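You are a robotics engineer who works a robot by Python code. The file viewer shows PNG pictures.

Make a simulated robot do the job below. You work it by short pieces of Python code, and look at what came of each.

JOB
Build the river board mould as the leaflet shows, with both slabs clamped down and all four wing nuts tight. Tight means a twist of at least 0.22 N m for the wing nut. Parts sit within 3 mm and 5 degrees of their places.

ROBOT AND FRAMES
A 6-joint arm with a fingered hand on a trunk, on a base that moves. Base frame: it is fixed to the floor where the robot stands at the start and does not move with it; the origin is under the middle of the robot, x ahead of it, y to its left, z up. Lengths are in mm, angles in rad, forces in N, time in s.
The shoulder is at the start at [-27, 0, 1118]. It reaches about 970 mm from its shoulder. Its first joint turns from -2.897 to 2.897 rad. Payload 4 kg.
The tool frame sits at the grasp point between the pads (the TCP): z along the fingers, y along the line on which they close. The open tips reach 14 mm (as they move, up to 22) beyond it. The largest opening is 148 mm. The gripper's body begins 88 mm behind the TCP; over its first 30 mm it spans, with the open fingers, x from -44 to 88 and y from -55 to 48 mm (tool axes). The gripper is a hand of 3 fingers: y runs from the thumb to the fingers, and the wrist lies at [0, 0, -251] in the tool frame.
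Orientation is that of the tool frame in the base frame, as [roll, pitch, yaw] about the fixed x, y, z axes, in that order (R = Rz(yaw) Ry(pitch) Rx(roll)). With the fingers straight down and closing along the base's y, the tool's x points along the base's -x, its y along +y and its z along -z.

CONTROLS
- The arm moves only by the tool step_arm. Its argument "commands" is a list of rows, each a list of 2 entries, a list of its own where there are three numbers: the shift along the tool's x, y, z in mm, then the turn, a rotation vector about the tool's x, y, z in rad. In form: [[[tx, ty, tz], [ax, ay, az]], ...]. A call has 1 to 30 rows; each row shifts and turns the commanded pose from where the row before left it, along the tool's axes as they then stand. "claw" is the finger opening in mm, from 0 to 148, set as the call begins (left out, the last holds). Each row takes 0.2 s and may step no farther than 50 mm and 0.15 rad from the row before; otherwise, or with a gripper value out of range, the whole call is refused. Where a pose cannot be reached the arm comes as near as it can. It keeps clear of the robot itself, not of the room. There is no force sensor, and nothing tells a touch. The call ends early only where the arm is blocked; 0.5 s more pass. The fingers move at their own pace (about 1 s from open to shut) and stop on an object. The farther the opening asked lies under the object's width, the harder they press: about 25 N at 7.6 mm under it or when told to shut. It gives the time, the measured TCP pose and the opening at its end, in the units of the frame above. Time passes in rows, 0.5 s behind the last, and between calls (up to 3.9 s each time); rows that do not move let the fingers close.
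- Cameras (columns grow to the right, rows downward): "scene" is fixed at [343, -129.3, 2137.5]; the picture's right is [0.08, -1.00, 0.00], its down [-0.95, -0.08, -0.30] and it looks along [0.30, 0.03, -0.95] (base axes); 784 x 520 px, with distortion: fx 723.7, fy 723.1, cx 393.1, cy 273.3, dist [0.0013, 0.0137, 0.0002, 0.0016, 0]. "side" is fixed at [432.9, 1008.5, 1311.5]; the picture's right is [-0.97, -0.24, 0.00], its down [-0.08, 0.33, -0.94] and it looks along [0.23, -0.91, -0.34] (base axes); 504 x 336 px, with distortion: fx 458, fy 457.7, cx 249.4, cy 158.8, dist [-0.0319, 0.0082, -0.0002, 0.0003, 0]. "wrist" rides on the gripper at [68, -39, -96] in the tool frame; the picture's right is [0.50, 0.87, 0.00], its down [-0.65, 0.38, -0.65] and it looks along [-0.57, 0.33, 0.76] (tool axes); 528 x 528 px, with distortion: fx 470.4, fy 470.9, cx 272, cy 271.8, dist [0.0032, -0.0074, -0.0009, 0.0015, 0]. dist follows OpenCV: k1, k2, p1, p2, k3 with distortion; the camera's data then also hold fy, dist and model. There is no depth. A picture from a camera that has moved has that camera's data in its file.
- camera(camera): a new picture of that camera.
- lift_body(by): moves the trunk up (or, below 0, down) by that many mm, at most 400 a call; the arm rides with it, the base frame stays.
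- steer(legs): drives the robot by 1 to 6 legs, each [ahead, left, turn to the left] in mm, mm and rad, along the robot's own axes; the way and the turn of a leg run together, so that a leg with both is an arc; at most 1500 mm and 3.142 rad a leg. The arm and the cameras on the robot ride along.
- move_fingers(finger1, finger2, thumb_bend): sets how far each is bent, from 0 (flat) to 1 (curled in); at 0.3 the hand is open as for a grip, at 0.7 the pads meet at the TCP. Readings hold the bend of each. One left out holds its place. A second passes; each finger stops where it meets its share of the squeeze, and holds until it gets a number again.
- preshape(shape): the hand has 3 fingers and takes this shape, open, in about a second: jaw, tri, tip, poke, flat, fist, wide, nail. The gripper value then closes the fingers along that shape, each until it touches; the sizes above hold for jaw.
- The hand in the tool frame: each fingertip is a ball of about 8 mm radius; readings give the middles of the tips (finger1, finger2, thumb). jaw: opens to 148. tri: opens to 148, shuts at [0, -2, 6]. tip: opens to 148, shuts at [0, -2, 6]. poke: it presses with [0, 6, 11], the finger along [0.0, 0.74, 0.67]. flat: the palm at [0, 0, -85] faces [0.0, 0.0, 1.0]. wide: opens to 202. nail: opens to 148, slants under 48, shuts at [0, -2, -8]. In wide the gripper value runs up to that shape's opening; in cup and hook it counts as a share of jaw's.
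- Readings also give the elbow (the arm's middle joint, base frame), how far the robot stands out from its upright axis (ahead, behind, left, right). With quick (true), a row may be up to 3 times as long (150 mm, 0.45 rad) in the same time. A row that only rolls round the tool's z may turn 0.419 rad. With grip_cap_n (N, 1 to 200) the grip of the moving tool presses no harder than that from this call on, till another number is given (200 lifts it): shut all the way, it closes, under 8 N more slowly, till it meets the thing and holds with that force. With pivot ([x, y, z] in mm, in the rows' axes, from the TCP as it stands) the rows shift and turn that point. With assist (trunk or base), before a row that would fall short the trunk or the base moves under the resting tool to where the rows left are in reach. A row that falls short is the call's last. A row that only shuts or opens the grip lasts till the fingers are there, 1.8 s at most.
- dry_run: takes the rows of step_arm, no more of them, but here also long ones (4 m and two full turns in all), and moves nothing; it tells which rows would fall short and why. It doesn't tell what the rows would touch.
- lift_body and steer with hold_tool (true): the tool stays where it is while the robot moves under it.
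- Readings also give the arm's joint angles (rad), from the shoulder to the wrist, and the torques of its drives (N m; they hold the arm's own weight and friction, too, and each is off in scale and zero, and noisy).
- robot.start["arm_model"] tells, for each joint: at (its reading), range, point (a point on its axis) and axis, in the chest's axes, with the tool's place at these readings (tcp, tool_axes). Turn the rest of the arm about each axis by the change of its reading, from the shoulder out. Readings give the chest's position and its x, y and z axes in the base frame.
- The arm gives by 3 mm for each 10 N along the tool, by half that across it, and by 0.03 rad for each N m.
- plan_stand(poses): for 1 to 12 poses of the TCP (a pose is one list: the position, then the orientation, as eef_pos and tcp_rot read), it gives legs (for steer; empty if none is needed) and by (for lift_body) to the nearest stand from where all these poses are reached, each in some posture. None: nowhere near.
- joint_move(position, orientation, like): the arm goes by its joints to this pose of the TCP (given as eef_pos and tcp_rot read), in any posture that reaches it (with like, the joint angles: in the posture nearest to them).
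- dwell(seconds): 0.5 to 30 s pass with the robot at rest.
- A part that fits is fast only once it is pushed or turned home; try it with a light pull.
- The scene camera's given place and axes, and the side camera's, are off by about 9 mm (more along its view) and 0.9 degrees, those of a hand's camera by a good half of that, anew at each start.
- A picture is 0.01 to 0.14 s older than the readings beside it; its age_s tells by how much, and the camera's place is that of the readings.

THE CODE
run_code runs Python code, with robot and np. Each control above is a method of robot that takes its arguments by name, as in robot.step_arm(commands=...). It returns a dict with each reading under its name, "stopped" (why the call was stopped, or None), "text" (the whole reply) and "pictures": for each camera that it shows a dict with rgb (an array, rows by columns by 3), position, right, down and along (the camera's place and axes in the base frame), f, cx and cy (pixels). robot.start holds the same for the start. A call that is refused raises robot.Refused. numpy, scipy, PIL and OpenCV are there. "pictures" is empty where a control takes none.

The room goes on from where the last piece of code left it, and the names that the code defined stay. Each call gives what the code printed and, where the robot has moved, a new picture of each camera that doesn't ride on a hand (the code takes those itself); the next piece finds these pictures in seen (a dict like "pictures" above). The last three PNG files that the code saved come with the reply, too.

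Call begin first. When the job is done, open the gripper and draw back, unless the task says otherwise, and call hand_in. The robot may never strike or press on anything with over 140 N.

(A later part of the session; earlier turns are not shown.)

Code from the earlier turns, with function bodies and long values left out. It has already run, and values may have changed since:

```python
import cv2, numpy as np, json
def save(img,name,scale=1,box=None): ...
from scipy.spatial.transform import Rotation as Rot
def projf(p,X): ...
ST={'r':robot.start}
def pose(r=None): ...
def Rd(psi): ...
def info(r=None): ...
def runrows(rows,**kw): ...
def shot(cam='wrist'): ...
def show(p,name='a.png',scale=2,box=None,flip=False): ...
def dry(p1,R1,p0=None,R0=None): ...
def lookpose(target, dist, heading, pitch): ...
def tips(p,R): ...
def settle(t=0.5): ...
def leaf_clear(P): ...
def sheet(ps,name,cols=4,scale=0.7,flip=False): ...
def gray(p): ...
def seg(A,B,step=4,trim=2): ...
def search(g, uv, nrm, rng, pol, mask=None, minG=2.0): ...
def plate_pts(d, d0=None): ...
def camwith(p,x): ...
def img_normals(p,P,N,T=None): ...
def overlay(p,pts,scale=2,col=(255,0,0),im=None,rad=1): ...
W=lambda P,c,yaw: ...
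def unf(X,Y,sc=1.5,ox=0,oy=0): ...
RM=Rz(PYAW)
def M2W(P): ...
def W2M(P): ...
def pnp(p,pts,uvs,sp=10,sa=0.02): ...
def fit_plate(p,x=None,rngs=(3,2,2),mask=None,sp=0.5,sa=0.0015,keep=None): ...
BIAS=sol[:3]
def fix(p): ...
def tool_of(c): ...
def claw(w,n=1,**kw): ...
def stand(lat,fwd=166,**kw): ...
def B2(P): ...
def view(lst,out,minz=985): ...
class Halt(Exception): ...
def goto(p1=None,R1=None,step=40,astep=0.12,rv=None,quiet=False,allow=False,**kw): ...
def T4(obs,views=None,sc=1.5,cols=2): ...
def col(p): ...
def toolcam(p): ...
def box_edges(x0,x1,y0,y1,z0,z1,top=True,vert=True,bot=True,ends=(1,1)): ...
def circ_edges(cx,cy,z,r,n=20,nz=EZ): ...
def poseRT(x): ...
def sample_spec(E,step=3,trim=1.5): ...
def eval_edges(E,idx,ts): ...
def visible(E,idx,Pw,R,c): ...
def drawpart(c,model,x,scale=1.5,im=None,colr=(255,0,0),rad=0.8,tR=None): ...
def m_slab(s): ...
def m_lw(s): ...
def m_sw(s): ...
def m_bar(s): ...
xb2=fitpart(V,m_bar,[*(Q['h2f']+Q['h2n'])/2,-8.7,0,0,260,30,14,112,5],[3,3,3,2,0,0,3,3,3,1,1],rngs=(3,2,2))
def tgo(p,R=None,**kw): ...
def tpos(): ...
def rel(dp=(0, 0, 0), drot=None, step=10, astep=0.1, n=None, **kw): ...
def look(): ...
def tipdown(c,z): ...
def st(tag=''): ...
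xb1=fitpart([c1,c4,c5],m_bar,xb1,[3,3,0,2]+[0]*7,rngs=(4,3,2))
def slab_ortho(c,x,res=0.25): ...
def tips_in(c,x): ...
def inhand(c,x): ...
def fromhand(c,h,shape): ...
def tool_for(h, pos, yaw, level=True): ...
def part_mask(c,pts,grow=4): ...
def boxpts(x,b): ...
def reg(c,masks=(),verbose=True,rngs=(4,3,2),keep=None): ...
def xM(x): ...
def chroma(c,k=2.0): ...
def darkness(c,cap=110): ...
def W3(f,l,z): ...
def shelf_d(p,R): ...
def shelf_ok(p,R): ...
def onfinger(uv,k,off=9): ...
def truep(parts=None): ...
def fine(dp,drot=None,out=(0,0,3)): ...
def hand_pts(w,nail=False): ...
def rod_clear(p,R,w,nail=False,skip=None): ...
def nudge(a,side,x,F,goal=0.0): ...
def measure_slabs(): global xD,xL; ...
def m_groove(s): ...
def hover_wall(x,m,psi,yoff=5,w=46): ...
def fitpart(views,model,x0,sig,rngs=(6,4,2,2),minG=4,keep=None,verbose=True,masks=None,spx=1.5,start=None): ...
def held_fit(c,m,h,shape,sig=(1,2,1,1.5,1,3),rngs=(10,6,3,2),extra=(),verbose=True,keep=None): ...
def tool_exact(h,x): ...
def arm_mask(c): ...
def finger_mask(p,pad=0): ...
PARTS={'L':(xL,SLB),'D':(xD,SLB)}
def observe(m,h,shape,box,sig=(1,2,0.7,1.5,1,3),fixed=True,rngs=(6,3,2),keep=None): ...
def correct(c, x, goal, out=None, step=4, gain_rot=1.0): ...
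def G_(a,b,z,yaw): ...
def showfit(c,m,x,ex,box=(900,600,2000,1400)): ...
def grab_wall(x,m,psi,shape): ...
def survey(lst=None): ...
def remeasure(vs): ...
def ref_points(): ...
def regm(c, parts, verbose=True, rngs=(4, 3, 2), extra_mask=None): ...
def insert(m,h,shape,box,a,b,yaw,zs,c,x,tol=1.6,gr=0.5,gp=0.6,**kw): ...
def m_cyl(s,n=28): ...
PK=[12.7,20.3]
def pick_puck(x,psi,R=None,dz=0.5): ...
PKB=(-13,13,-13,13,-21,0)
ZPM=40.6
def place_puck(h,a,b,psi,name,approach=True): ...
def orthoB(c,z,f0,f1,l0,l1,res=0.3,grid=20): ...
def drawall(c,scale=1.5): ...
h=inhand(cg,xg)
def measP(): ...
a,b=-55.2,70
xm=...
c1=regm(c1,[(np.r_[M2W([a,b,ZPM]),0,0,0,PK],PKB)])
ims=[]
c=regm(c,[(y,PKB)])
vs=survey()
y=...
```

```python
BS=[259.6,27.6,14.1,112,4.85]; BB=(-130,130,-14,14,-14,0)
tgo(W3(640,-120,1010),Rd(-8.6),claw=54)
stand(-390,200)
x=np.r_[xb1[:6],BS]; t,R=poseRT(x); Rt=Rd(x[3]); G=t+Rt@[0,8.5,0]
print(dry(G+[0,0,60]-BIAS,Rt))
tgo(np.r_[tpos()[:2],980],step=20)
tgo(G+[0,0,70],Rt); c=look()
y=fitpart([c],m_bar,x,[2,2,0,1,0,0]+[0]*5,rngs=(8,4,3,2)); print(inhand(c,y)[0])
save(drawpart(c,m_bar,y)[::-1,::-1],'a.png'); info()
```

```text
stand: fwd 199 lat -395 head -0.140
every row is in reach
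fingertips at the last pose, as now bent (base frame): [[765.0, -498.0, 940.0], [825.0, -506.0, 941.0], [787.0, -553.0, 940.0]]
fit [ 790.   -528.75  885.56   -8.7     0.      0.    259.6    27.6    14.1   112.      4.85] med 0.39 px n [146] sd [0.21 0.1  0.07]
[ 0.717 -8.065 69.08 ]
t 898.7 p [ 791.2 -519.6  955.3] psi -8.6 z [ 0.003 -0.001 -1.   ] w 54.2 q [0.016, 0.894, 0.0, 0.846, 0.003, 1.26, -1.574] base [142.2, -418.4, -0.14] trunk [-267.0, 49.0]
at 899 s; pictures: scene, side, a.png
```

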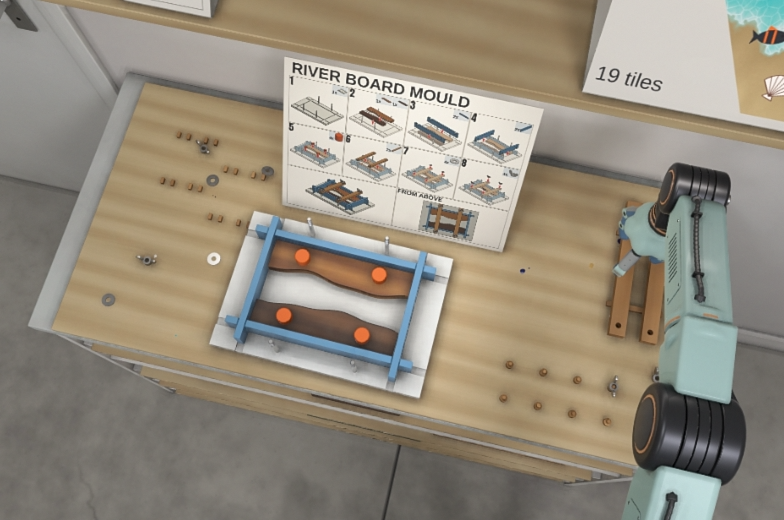

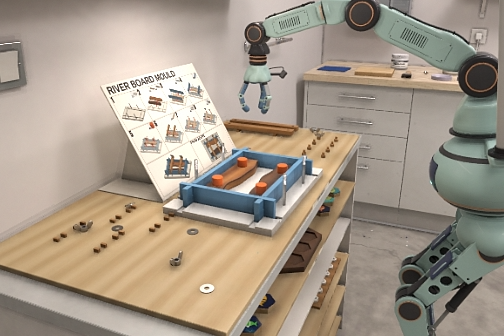

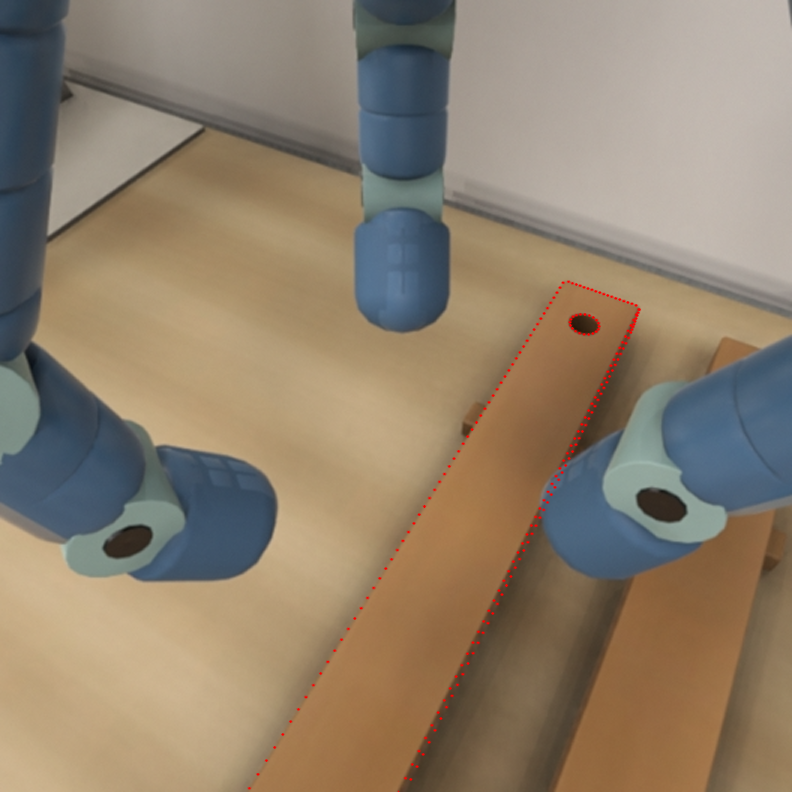

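```python
def grab_bar(y,psi):
    t,R=poseRT(y); Rt=Rd(psi); G=t+Rt@[0,8,0]
    tgo(G+[0,0,22],Rt,step=12,claw=51); c=look()
    y=fitpart([c],m_bar,y,[1,1,0,1,0,0]+[0]*5,rngs=(8,4,3,2)); h=inhand(c,y); print('in hand',h[0])
    if ST['fit'][0]>0.7 or ST['fit'][1]<60 or np.linalg.norm(y[:2]-t[:2])>4: save(drawpart(c,m_bar,y)[::-1,::-1],'a.png'); raise Halt('moved')
    d=h[0]-[0,-7.8,-1.5]; d[0]=(d[0]+((t-tpos())@Rt)[0])/2
    rel(pose()[1]@d,step=6); st(); c0=look()
    for w in(43,37,32): claw(w,2,grip_cap_n=14); st()
    cg=look(); xg=fitpart([cg],m_bar,y,[1,1,0.3,1,0.2,3]+[0]*5,rngs=(8,4,3,2)); 
    sheet([drawpart(c0,m_bar,y),drawpart(cg,m_bar,xg)],'a.png',2,1,True)
    return cg,xg,inhand(cg,xg)
cg,xg,h=grab_bar(y,-8.7); print(h[0])
```

```text
fit [ 791.59 -528.44  885.56   -8.72    0.      0.    259.6    27.6    14.1   112.      4.85] med 0.19 px n [177] sd [0.21 0.06 0.05]
in hand [-0.201 -6.949 22.807]
 p [ 791.316 -519.552  884.942] w 49.9 tips [[28.4, 17.0, 5.9], [-28.6, 16.2, 5.9], [-0.7, -33.1, 6.5]] tq [0.37, -27.2, 0.62, -5.77, -0.01, -0.05, 0.09]
 p [ 792.116 -519.552  883.942] w 39.7 tips [[19.9, 13.0, 5.1], [-21.4, 12.4, 5.1], [-0.1, -28.4, 6.1]] tq [0.62, -25.83, 0.36, -5.59, -0.12, 0.05, 0.1]
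 p [ 792.016 -519.652  883.842] w 38.6 tips [[18.7, 11.9, 4.3], [-19.2, 12.2, 4.4], [-0.1, -28.4, 6.1]] tq [0.69, -26.05, 0.28, -5.94, -0.01, 0.01, 0.06]
 p [ 792.016 -519.652  883.842] w 35.9 tips [[13.5, 11.6, 3.4], [-14.5, 11.6, 3.2], [-0.1, -28.4, 6.1]] tq [0.41, -26.59, 0.65, -5.47, -0.02, 0.02, 0.03]
fit [ 791.8  -527.98  885.55   -8.51   -0.08   -0.1   259.6    27.6    14.1   112.      4.85] med 0.16 px n [170] sd [0.62 0.1  0.22 0.05 0.14 0.45]
[-1.247 -8.497 -1.698]
at 906 s; pictures: scene, side, a.png
```

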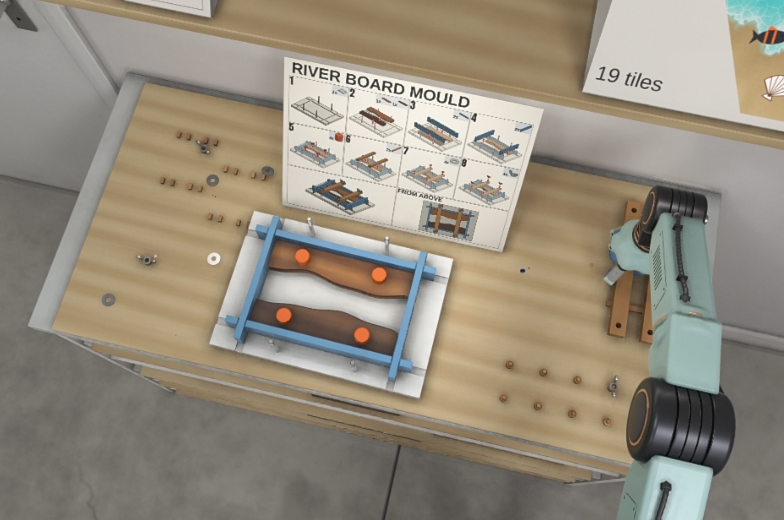

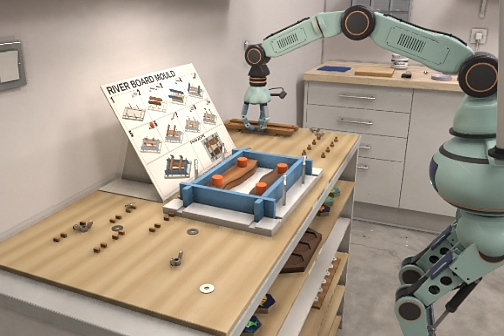

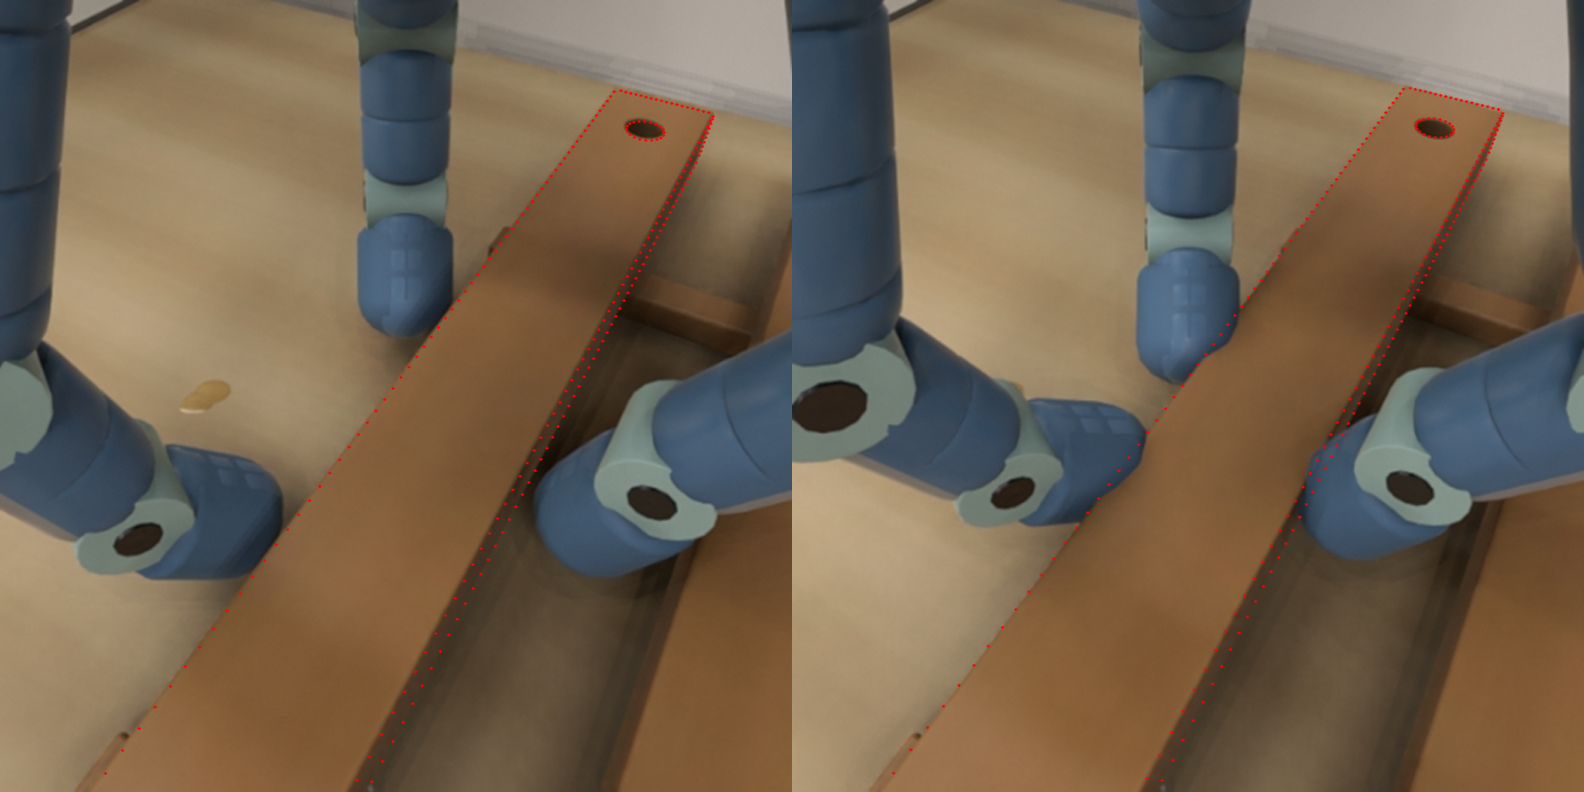

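```python
rel((0,0,5),step=2); c=look(); st(); x,h=held_fit(c,m_bar,h,BS,sig=(1,1,1,1.5,1,6))
save(drawpart(c,m_bar,x)[::-1,::-1],'a.png')
```

```text
p [ 790.916 -520.052  888.842] w 33.6 tips [[10.5, 12.3, 2.1], [-12.0, 12.7, 2.0], [-0.4, -28.1, 6.0]] tq [0.54, -26.75, 0.06, -6.4, 0.04, -0.01, 0.08]
hand [-1.24 -7.73 -1.45] ypr [-8.56  0.89  1.96] pos [ 791.5 -528.   890.6] fit 0.14 174 tips [[10.5, 12.3, 2.1], [-12.0, 12.7, 2.0], [-0.4, -28.1, 6.0]]
at 907 s; pictures: scene, side, a.png
```

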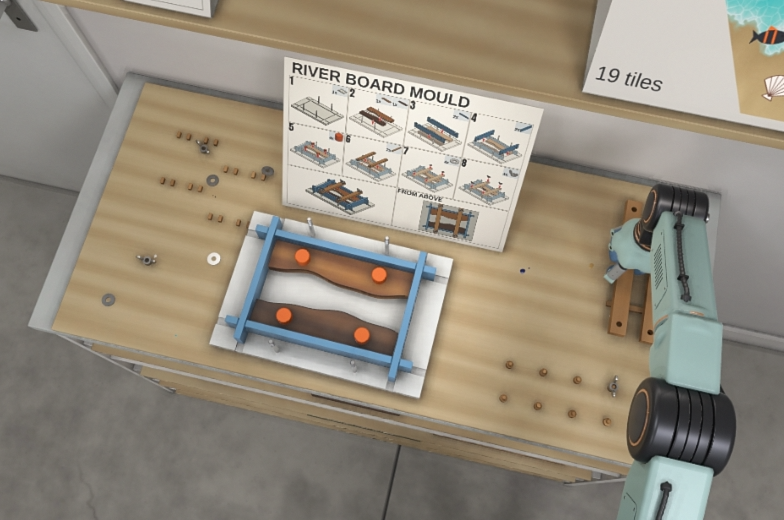

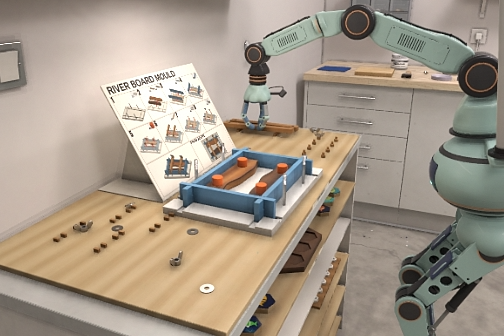

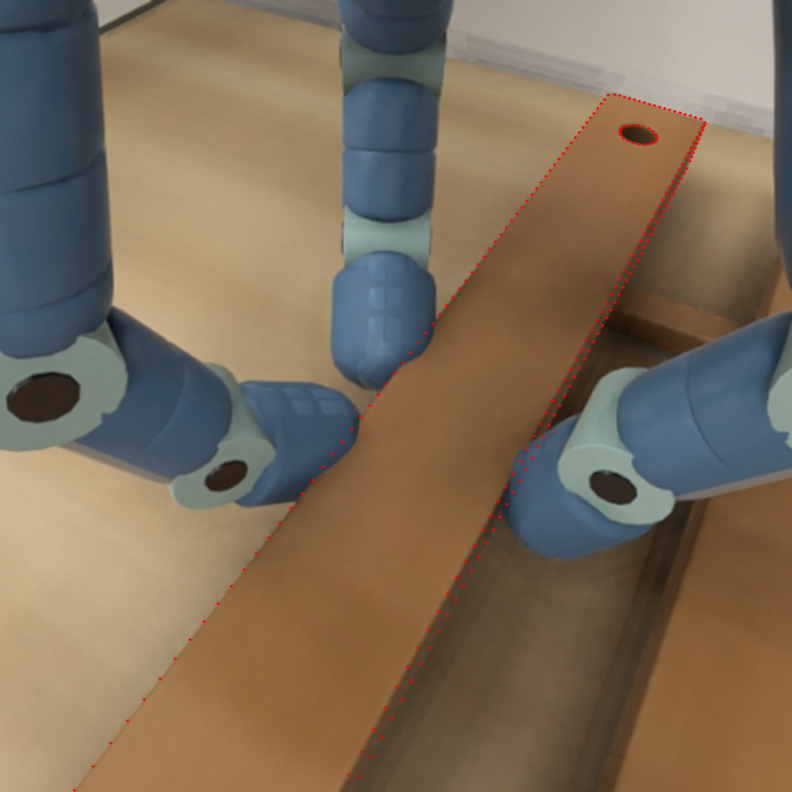

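```python
for i in range(3):
    settle(1.5); c=look(); st(); x,h=held_fit(c,m_bar,h,BS,sig=(1,1,1,1.5,1,6))
print(ST['r']['bend'])
```

```text
p [ 790.916 -520.052  888.842] w 33.7 tips [[11.0, 11.9, 3.0], [-12.9, 12.8, 3.0], [-0.4, -28.1, 6.0]] tq [0.33, -27.02, 0.29, -5.88, 0.05, 0.06, 0.12]
hand [-1.37 -7.35 -1.13] ypr [-8.71  0.49  0.76] pos [ 791.7 -527.6  890.3] fit 0.12 176 tips [[11.0, 11.9, 3.0], [-12.9, 12.8, 3.0], [-0.4, -28.1, 6.0]]
 p [ 790.916 -520.052  888.742] w 33.7 tips [[11.0, 11.9, 3.0], [-12.9, 12.8, 3.0], [-0.4, -28.1, 6.0]] tq [0.35, -27.04, 0.66, -6.39, 0.07, 0.0, 0.04]
hand [-1.43 -7.33 -1.08] ypr [-8.71  0.48  0.78] pos [ 791.7 -527.6  890.1] fit 0.12 175 tips [[11.0, 11.9, 3.0], [-12.9, 12.8, 3.0], [-0.4, -28.1, 6.0]]
 p [ 790.916 -520.052  888.842] w 33.7 tips [[11.0, 11.9, 3.0], [-12.9, 12.8, 3.0], [-0.4, -28.1, 6.0]] tq [0.37, -26.82, 0.37, -6.44, 0.03, 0.04, 0.07]
hand [-1.47 -7.33 -1.08] ypr [-8.71  0.49  0.77] pos [ 791.8 -527.6  890.2] fit 0.13 175 tips [[11.0, 11.9, 3.0], [-12.9, 12.8, 3.0], [-0.4, -28.1, 6.0]]
[0.66, 0.66, 0.6]
at 913 s; pictures: scene, side
```

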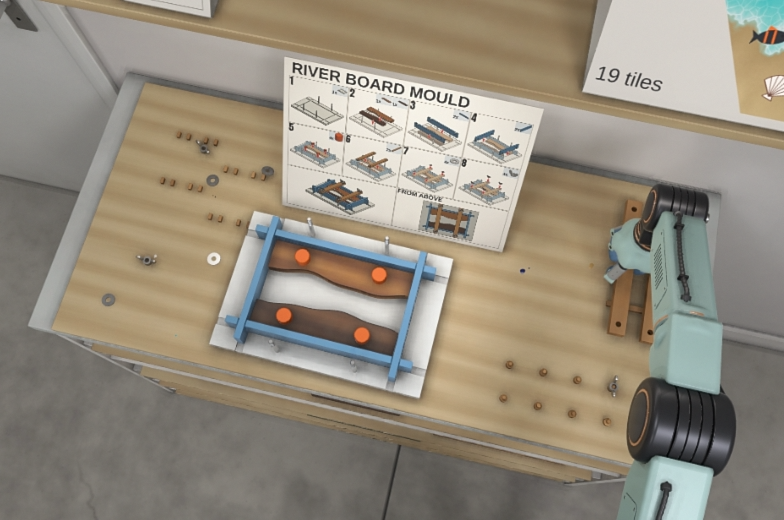

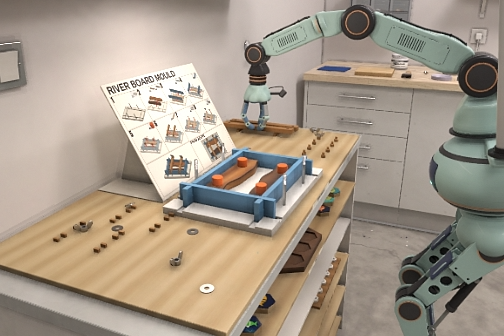

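```python
for k in range(2):
    rel((0,0,14),step=14); rel((0,0,-12),step=12)
c=look(); st(); x,h2=held_fit(c,m_bar,h,BS,sig=(1,1,1,1.5,1,6))
if np.linalg.norm(h2[0]-h[0])<1 and abs(x[4])<2:
    h=h2; rel((0,0,40),step=8); c=look(); x,h=held_fit(c,m_bar,h,BS,sig=(1,1,1,1.5,1,6))
    tgo(W3(760,-380,950),step=15); c=look(); x,h=held_fit(c,m_bar,h,BS,sig=(1,1,1,1.5,1,6))
save(drawpart(c,m_bar,x)[::-1,::-1],'a.png')
```

```text
p [ 792.116 -520.052  893.242] w 34.0 tips [[11.0, 11.9, 3.0], [-13.1, 13.3, 2.9], [-0.4, -28.1, 6.0]] tq [0.46, -26.98, 0.13, -6.26, 0.05, -0.02, 0.05]
hand [-1.55 -7.14 -1.2 ] ypr [-8.7   0.57  0.99] pos [ 792.4 -526.8  894.4] fit 0.14 177 tips [[11.0, 11.9, 3.0], [-13.1, 13.3, 2.9], [-0.4, -28.1, 6.0]]
hand [-0.48 -8.93 -2.75] ypr [-8.19  2.59 10.4 ] pos [ 791.2 -529.   936.1] fit 0.41 134 tips [[12.2, 12.1, 3.1], [-14.0, 12.8, 2.9], [-0.4, -28.1, 6.0]]
hand [ 0.41 -8.92 -3.41] ypr [-8.12  2.09  9.45] pos [ 698.  -489.1  954. ] fit 0.38 138 tips [[13.6, 13.0, 3.7], [-14.8, 13.3, 3.2], [-0.4, -28.1, 6.0]]
at 921 s; pictures: scene, side, a.png
```

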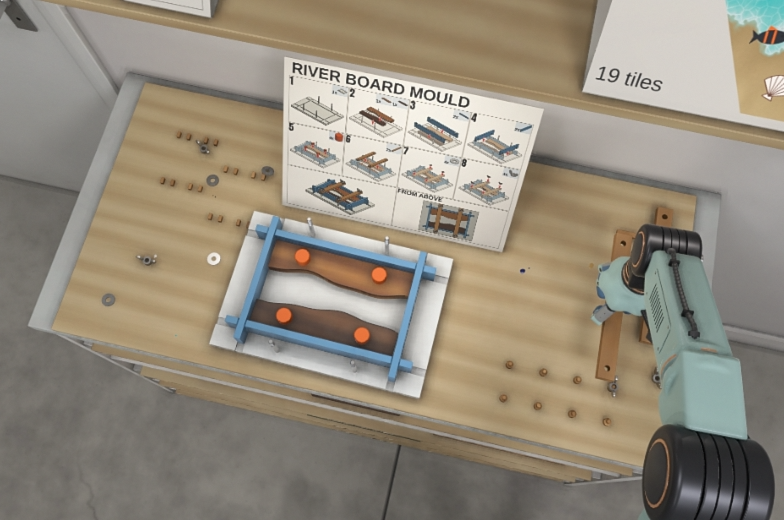

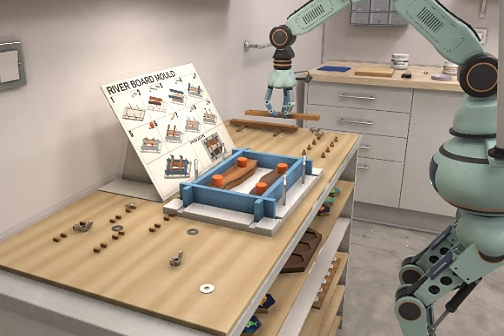

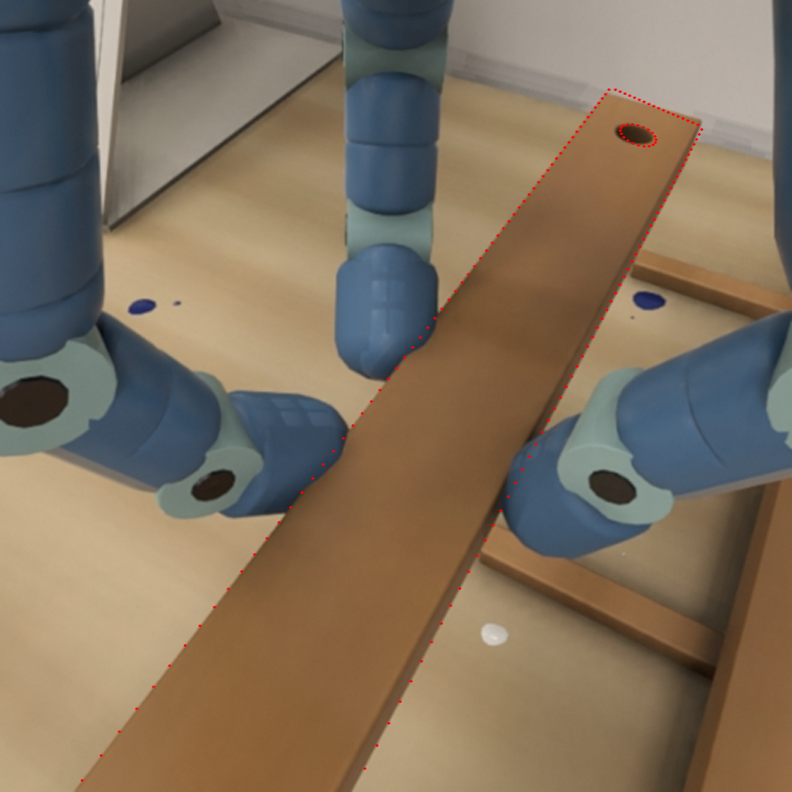

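```python
h0=(np.array([-1.5,-7.2,-1.2]),Rd(0).T@Rot.from_euler('ZYX',[0,0.5,0.9],degrees=True).as_matrix())
c=look(); st(); ex=[fix(shot('side')),fix(shot('scene'))]
x,h=held_fit(c,m_bar,h0,BS,sig=(1,1,0.7,1,1,2),rngs=(4,3,2),extra=ex)
x,h=held_fit(c,m_bar,h0,BS,sig=(1,1,0.7,1,1,2),rngs=(4,3,2))
save(drawpart(c,m_bar,x,2)[::-1,::-1],'a.png')
```

```text
p [ 699.716 -480.252  951.342] w 34.8 tips [[11.5, 11.6, 2.6], [-12.9, 11.2, 2.6], [-0.4, -28.1, 6.0]] tq [0.77, -22.43, 0.47, -5.42, 0.02, 0.11, 0.06]
hand [-0.99 -7.19 -1.16] ypr [-8.73  1.3   1.68] pos [ 699.7 -487.6  951.7] fit 0.41 672 tips [[11.5, 11.6, 2.6], [-12.9, 11.2, 2.6], [-0.4, -28.1, 6.0]]
hand [-1.74 -7.19 -1.18] ypr [-8.69  1.48  1.66] pos [ 700.5 -487.7  951.7] fit 0.12 196 tips [[11.5, 11.6, 2.6], [-12.9, 11.2, 2.6], [-0.4, -28.1, 6.0]]
at 921 s; pictures: scene, side, a.png
```

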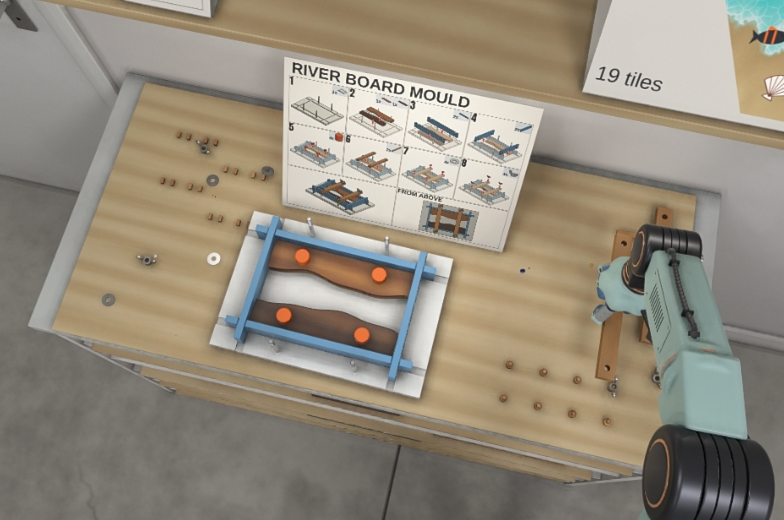

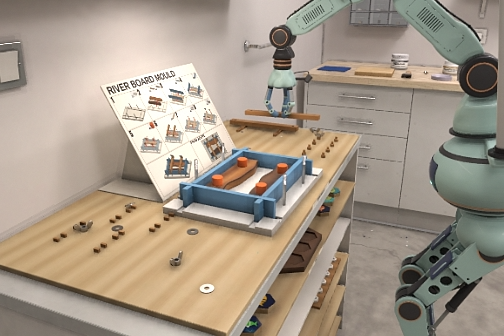

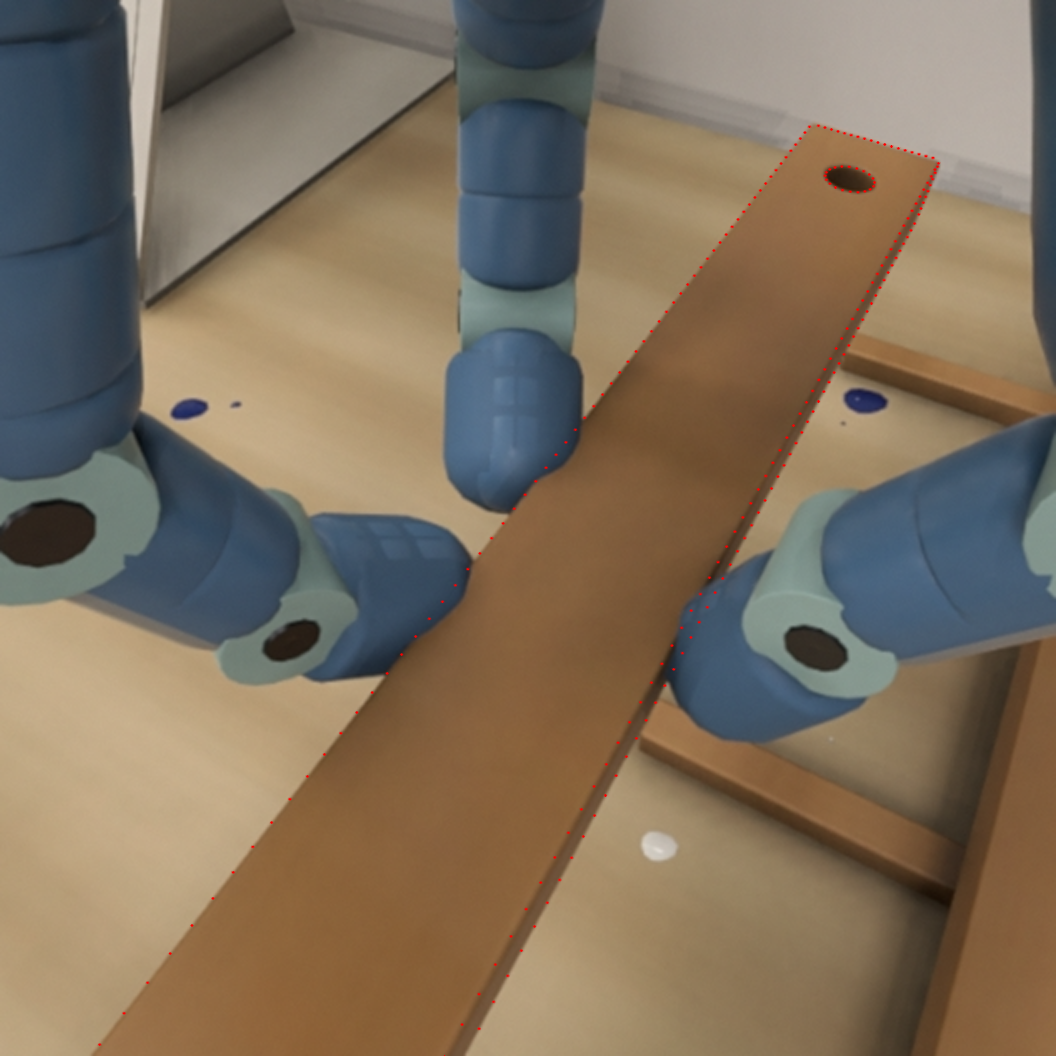

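```python
tgo(W3(670,-330,1000),step=15); c=look(); x,h=held_fit(c,m_bar,h,BS,sig=(1,1,0.7,1,1,2),rngs=(5,3,2))
stand(-150,200); c=look(); x,h=held_fit(c,m_bar,h,BS,sig=(1,1,0.7,1,1,2),rngs=(5,3,2))
p,R=tool_exact(h,G_(0,-70,105,0)); tgo(p,R,step=15)
c,x,h,ex=observe(m_bar,h,BS,BB,sig=(1,1,0.7,1,1,2),rngs=(5,3,2)); st()
showfit(c,m_bar,x,ex); save(drawpart(ex[1],m_bar,x,5,rad=1),'c.png',1,(1300,900,2400,2100))
```

```text
hand [-1.92 -7.24 -0.97] ypr [-8.77  0.27  0.9 ] pos [ 620.  -427.9  999.3] fit 0.09 202 tips [[12.9, 12.3, 2.6], [-12.4, 11.7, 3.2], [-0.4, -28.1, 6.0]]
stand: fwd 200 lat -149 head -0.139
hand [-1.72 -7.34 -1.05] ypr [-8.78  0.26  1.41] pos [ 653.2 -183.4  999.5] fit 0.11 201 tips [[12.9, 12.3, 2.6], [-12.4, 11.7, 3.2], [-0.4, -28.1, 6.0]]
M [  1.38 -69.95 104.69  -0.26  -0.14   0.37] hand [-1.7 -7.4 -0.8] fit 0.20 473 tq -20.4 -5.92
 p [677.016 -68.852 983.342] w 34.7 tips [[12.9, 12.3, 2.6], [-14.1, 12.2, 1.5], [-0.4, -28.1, 6.0]] tq [-0.18, -20.4, 0.32, -5.92, 0.04, 0.05, 0.06]
at 930 s; pictures: scene, side, a.png, b.png, c.png
```

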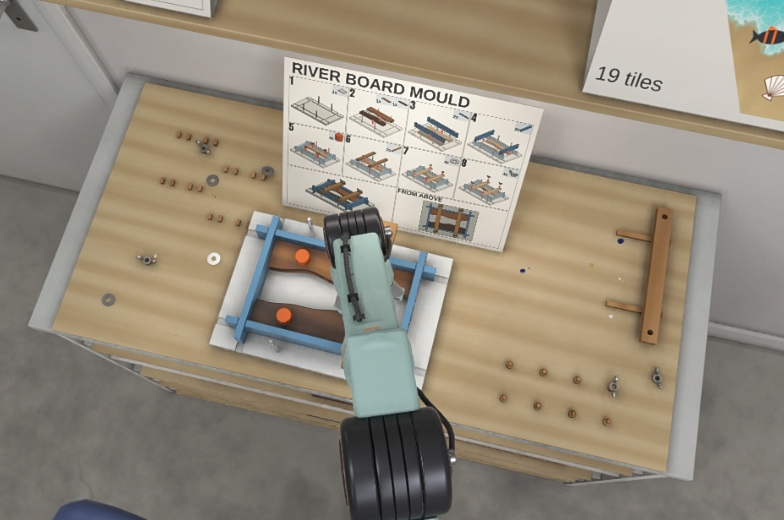

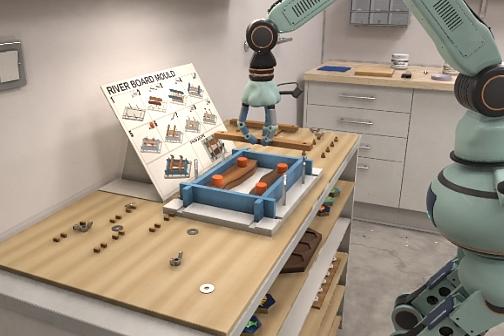

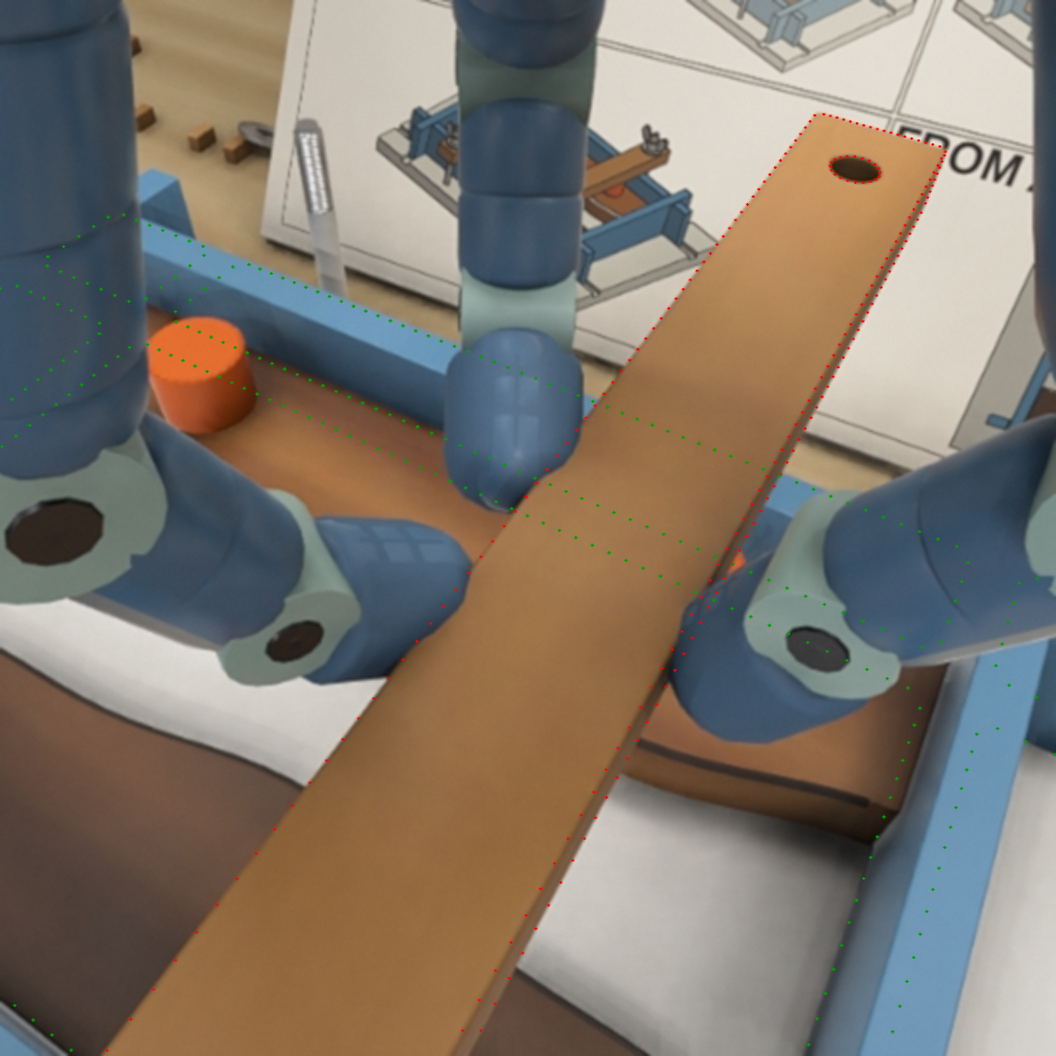

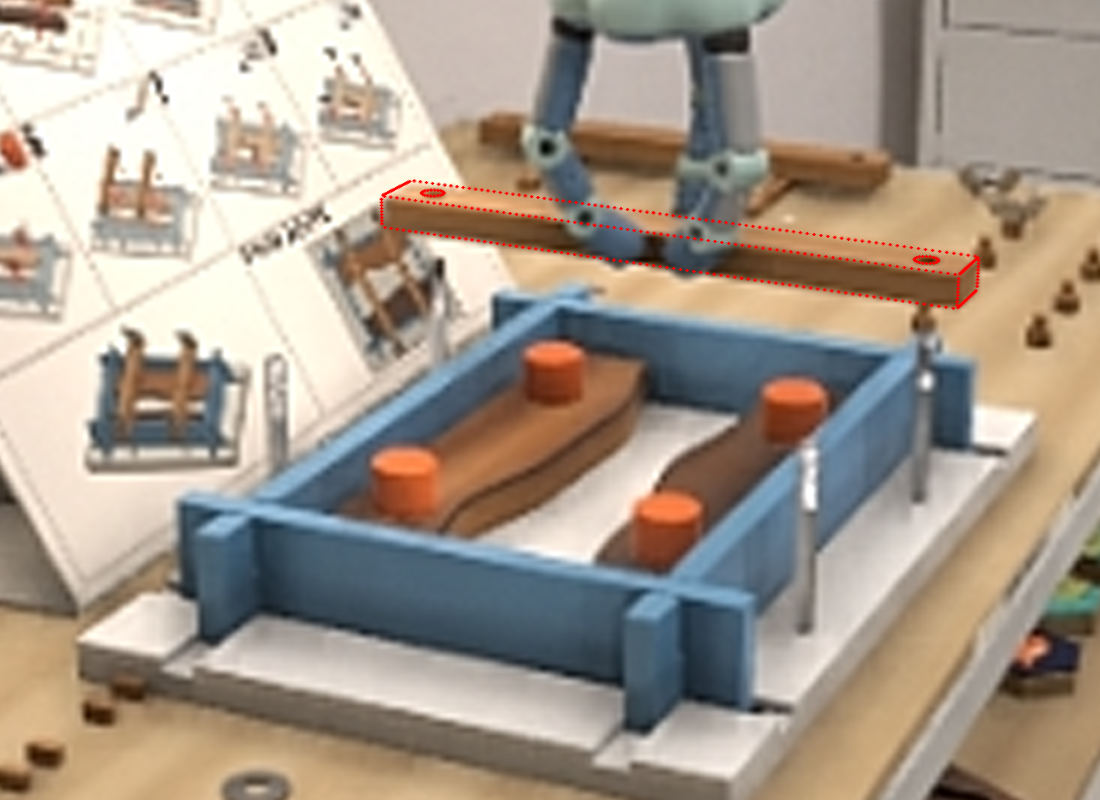

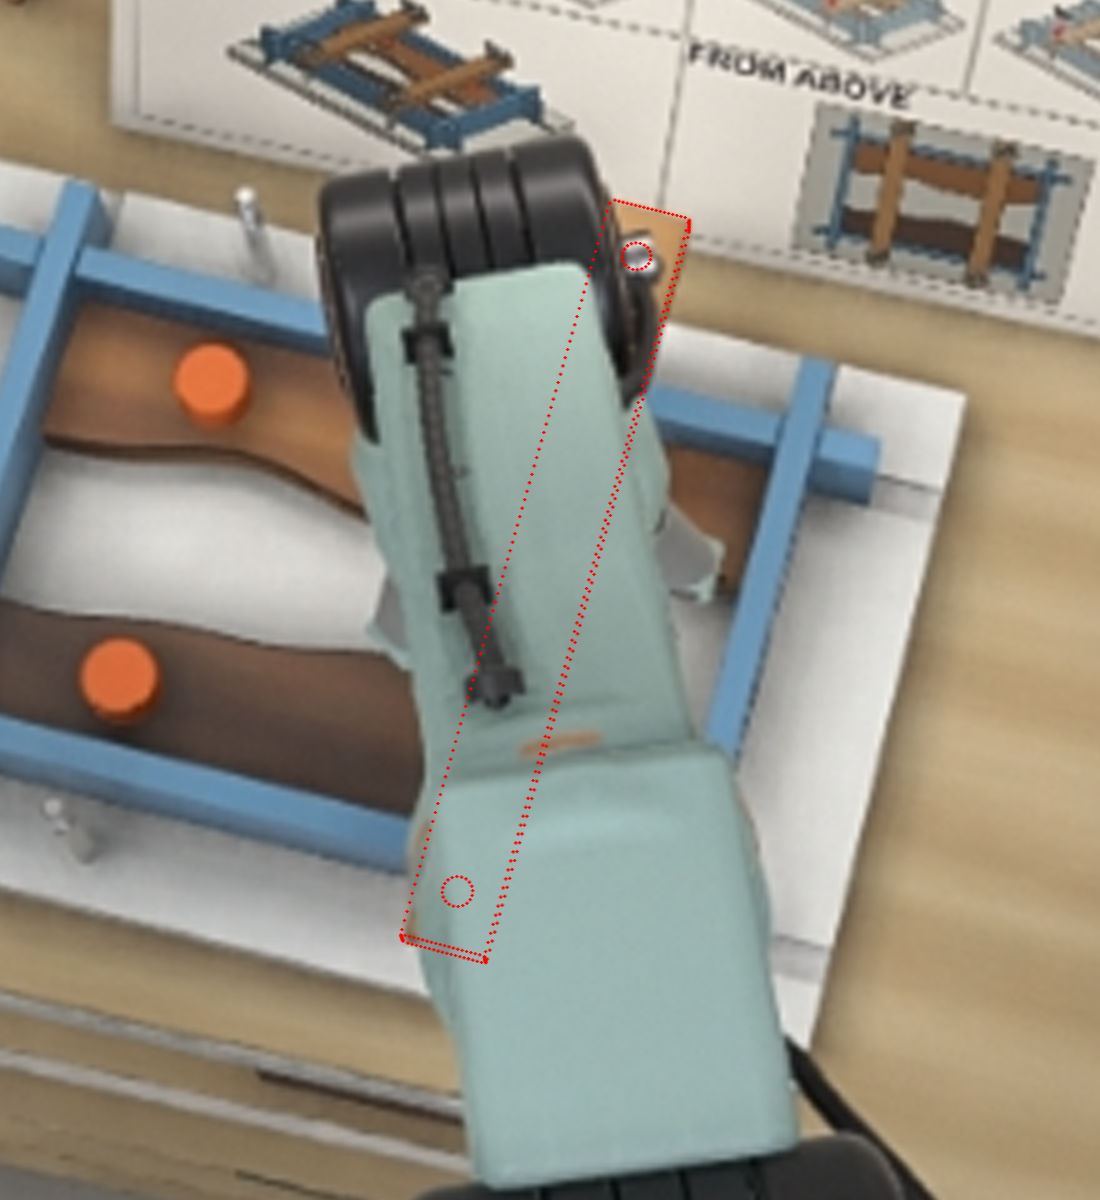

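```python
def rodpts(c,a,b,r=4,zt=75.5):
    o=W2M(c['position']); d=np.array([a-o[0],b-o[1]]); d/=np.linalg.norm(d); n=np.array([-d[1],d[0]])
    P=[[a+s*r*n[0],b+s*r*n[1],z] for s in(-1,1) for z in np.arange(0,zt,2.5)]
    P+=[[a+(r-0.8)*np.cos(t),b+(r-0.8)*np.sin(t),zt] for t in np.linspace(0,6.28,14)]
    return M2W(P)
def crop_at(im,c,P,sc,half):
    u=projf(c,P)[0]; X,Y=int((u[0]+.5)*sc),int((u[1]+.5)*sc); pad=cv2.copyMakeBorder(im,half*4,half*4,half*4,half*4,0)
    if not(-half<X<im.shape[1]+half and -half<Y<im.shape[0]+half): return np.zeros((2*half,2*half,3),np.uint8)
    return pad[Y+3*half:Y+5*half,X+3*half:X+5*half]
ims=[]
for v in vs:
    for a in(112,-112):
        for b in(70,-70):
            ims.append(crop_at(overlay(v,rodpts(v,a,b),5,rad=1),v,M2W([a,b,60]),5,190))
sheet(ims,'a.png',4,1,True)
```

```text
at 930 s; pictures: a.png
```

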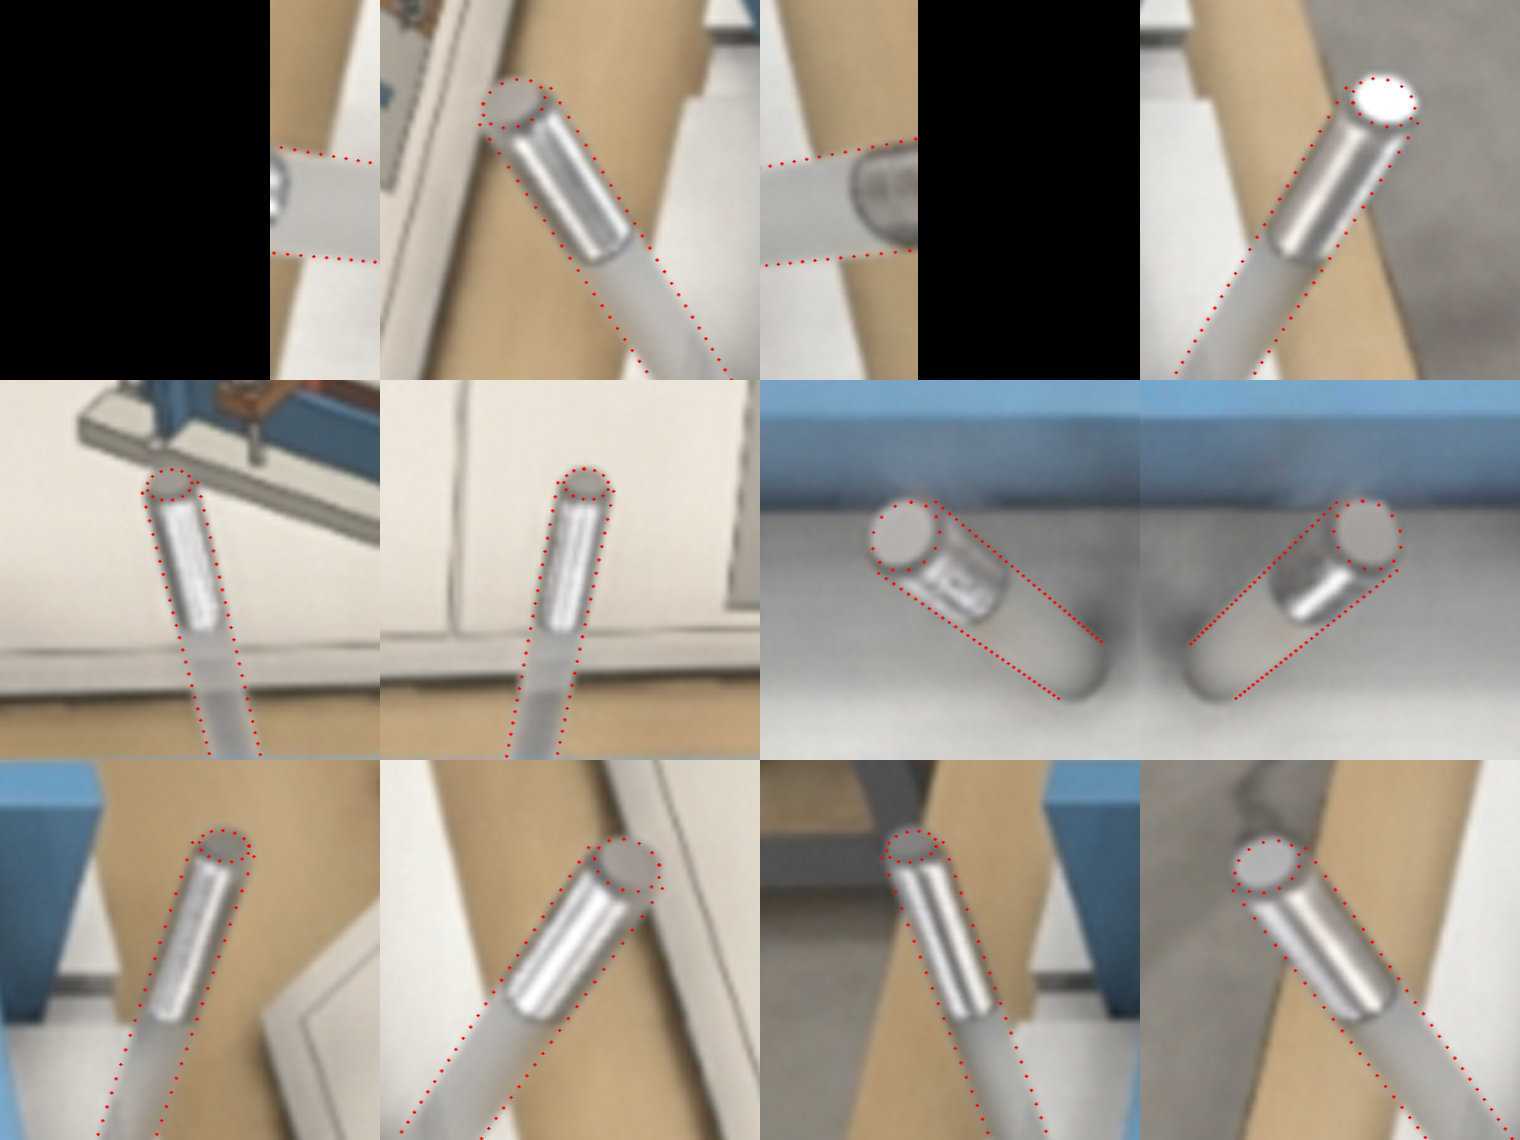

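```python
OB=dict(sig=(1,1,0.7,1,1,2),rngs=(5,3,2))
def holes(x):
    t,R=poseRT(x); return W2M(np.array([t+R@[112,0,-14.1],t+R@[-112,0,-14.1]]))
def align_bar(c,x,h,b,z=93,n=5):
    for i in range(n):
        H=holes(x); e=H[:,:2]-[[112,b],[-112,b]]; print('holes',e.round(2).tolist(),H[:,2].round(1))
        if np.abs(e).max()<0.55 and abs(xM(x)[2]-z)<1.5 and abs(x[4])<0.5: break
        correct(c,x,G_(0,b,z,0),out=(2,2,2),gain_rot=0.8); c,x,h,ex=observe(m_bar,h,BS,BB,**OB)
    return c,x,h
correct(c,x,G_(0,-70,95,0),step=4); c,x,h,ex=observe(m_bar,h,BS,BB,**OB)
c,x,h=align_bar(c,x,h,-70); print(holes(x)); ex=[fix(shot('side'))]; showfit(c,m_bar,x,ex)
```

```text
M [ -0.37 -70.76  94.85   0.33  -0.24  -0.02] hand [-1.6 -7.4 -0.7] fit 0.21 464 tq -20.31 -5.42
holes [[-0.32, -0.13], [-0.31, -1.4]] [81.2 80.3]
M [  0.02 -69.96  93.54  -0.03   0.05  -0.14] hand [-1.9 -7.4 -0.7] fit 0.24 472 tq -19.15 -5.81
holes [[0.01, -0.05], [0.01, 0.07]] [79.3 79.5]
[[ 112.01   -70.053   79.34 ]
 [-111.99   -69.928   79.546]]
at 933 s; pictures: scene, side, a.png, b.png
```

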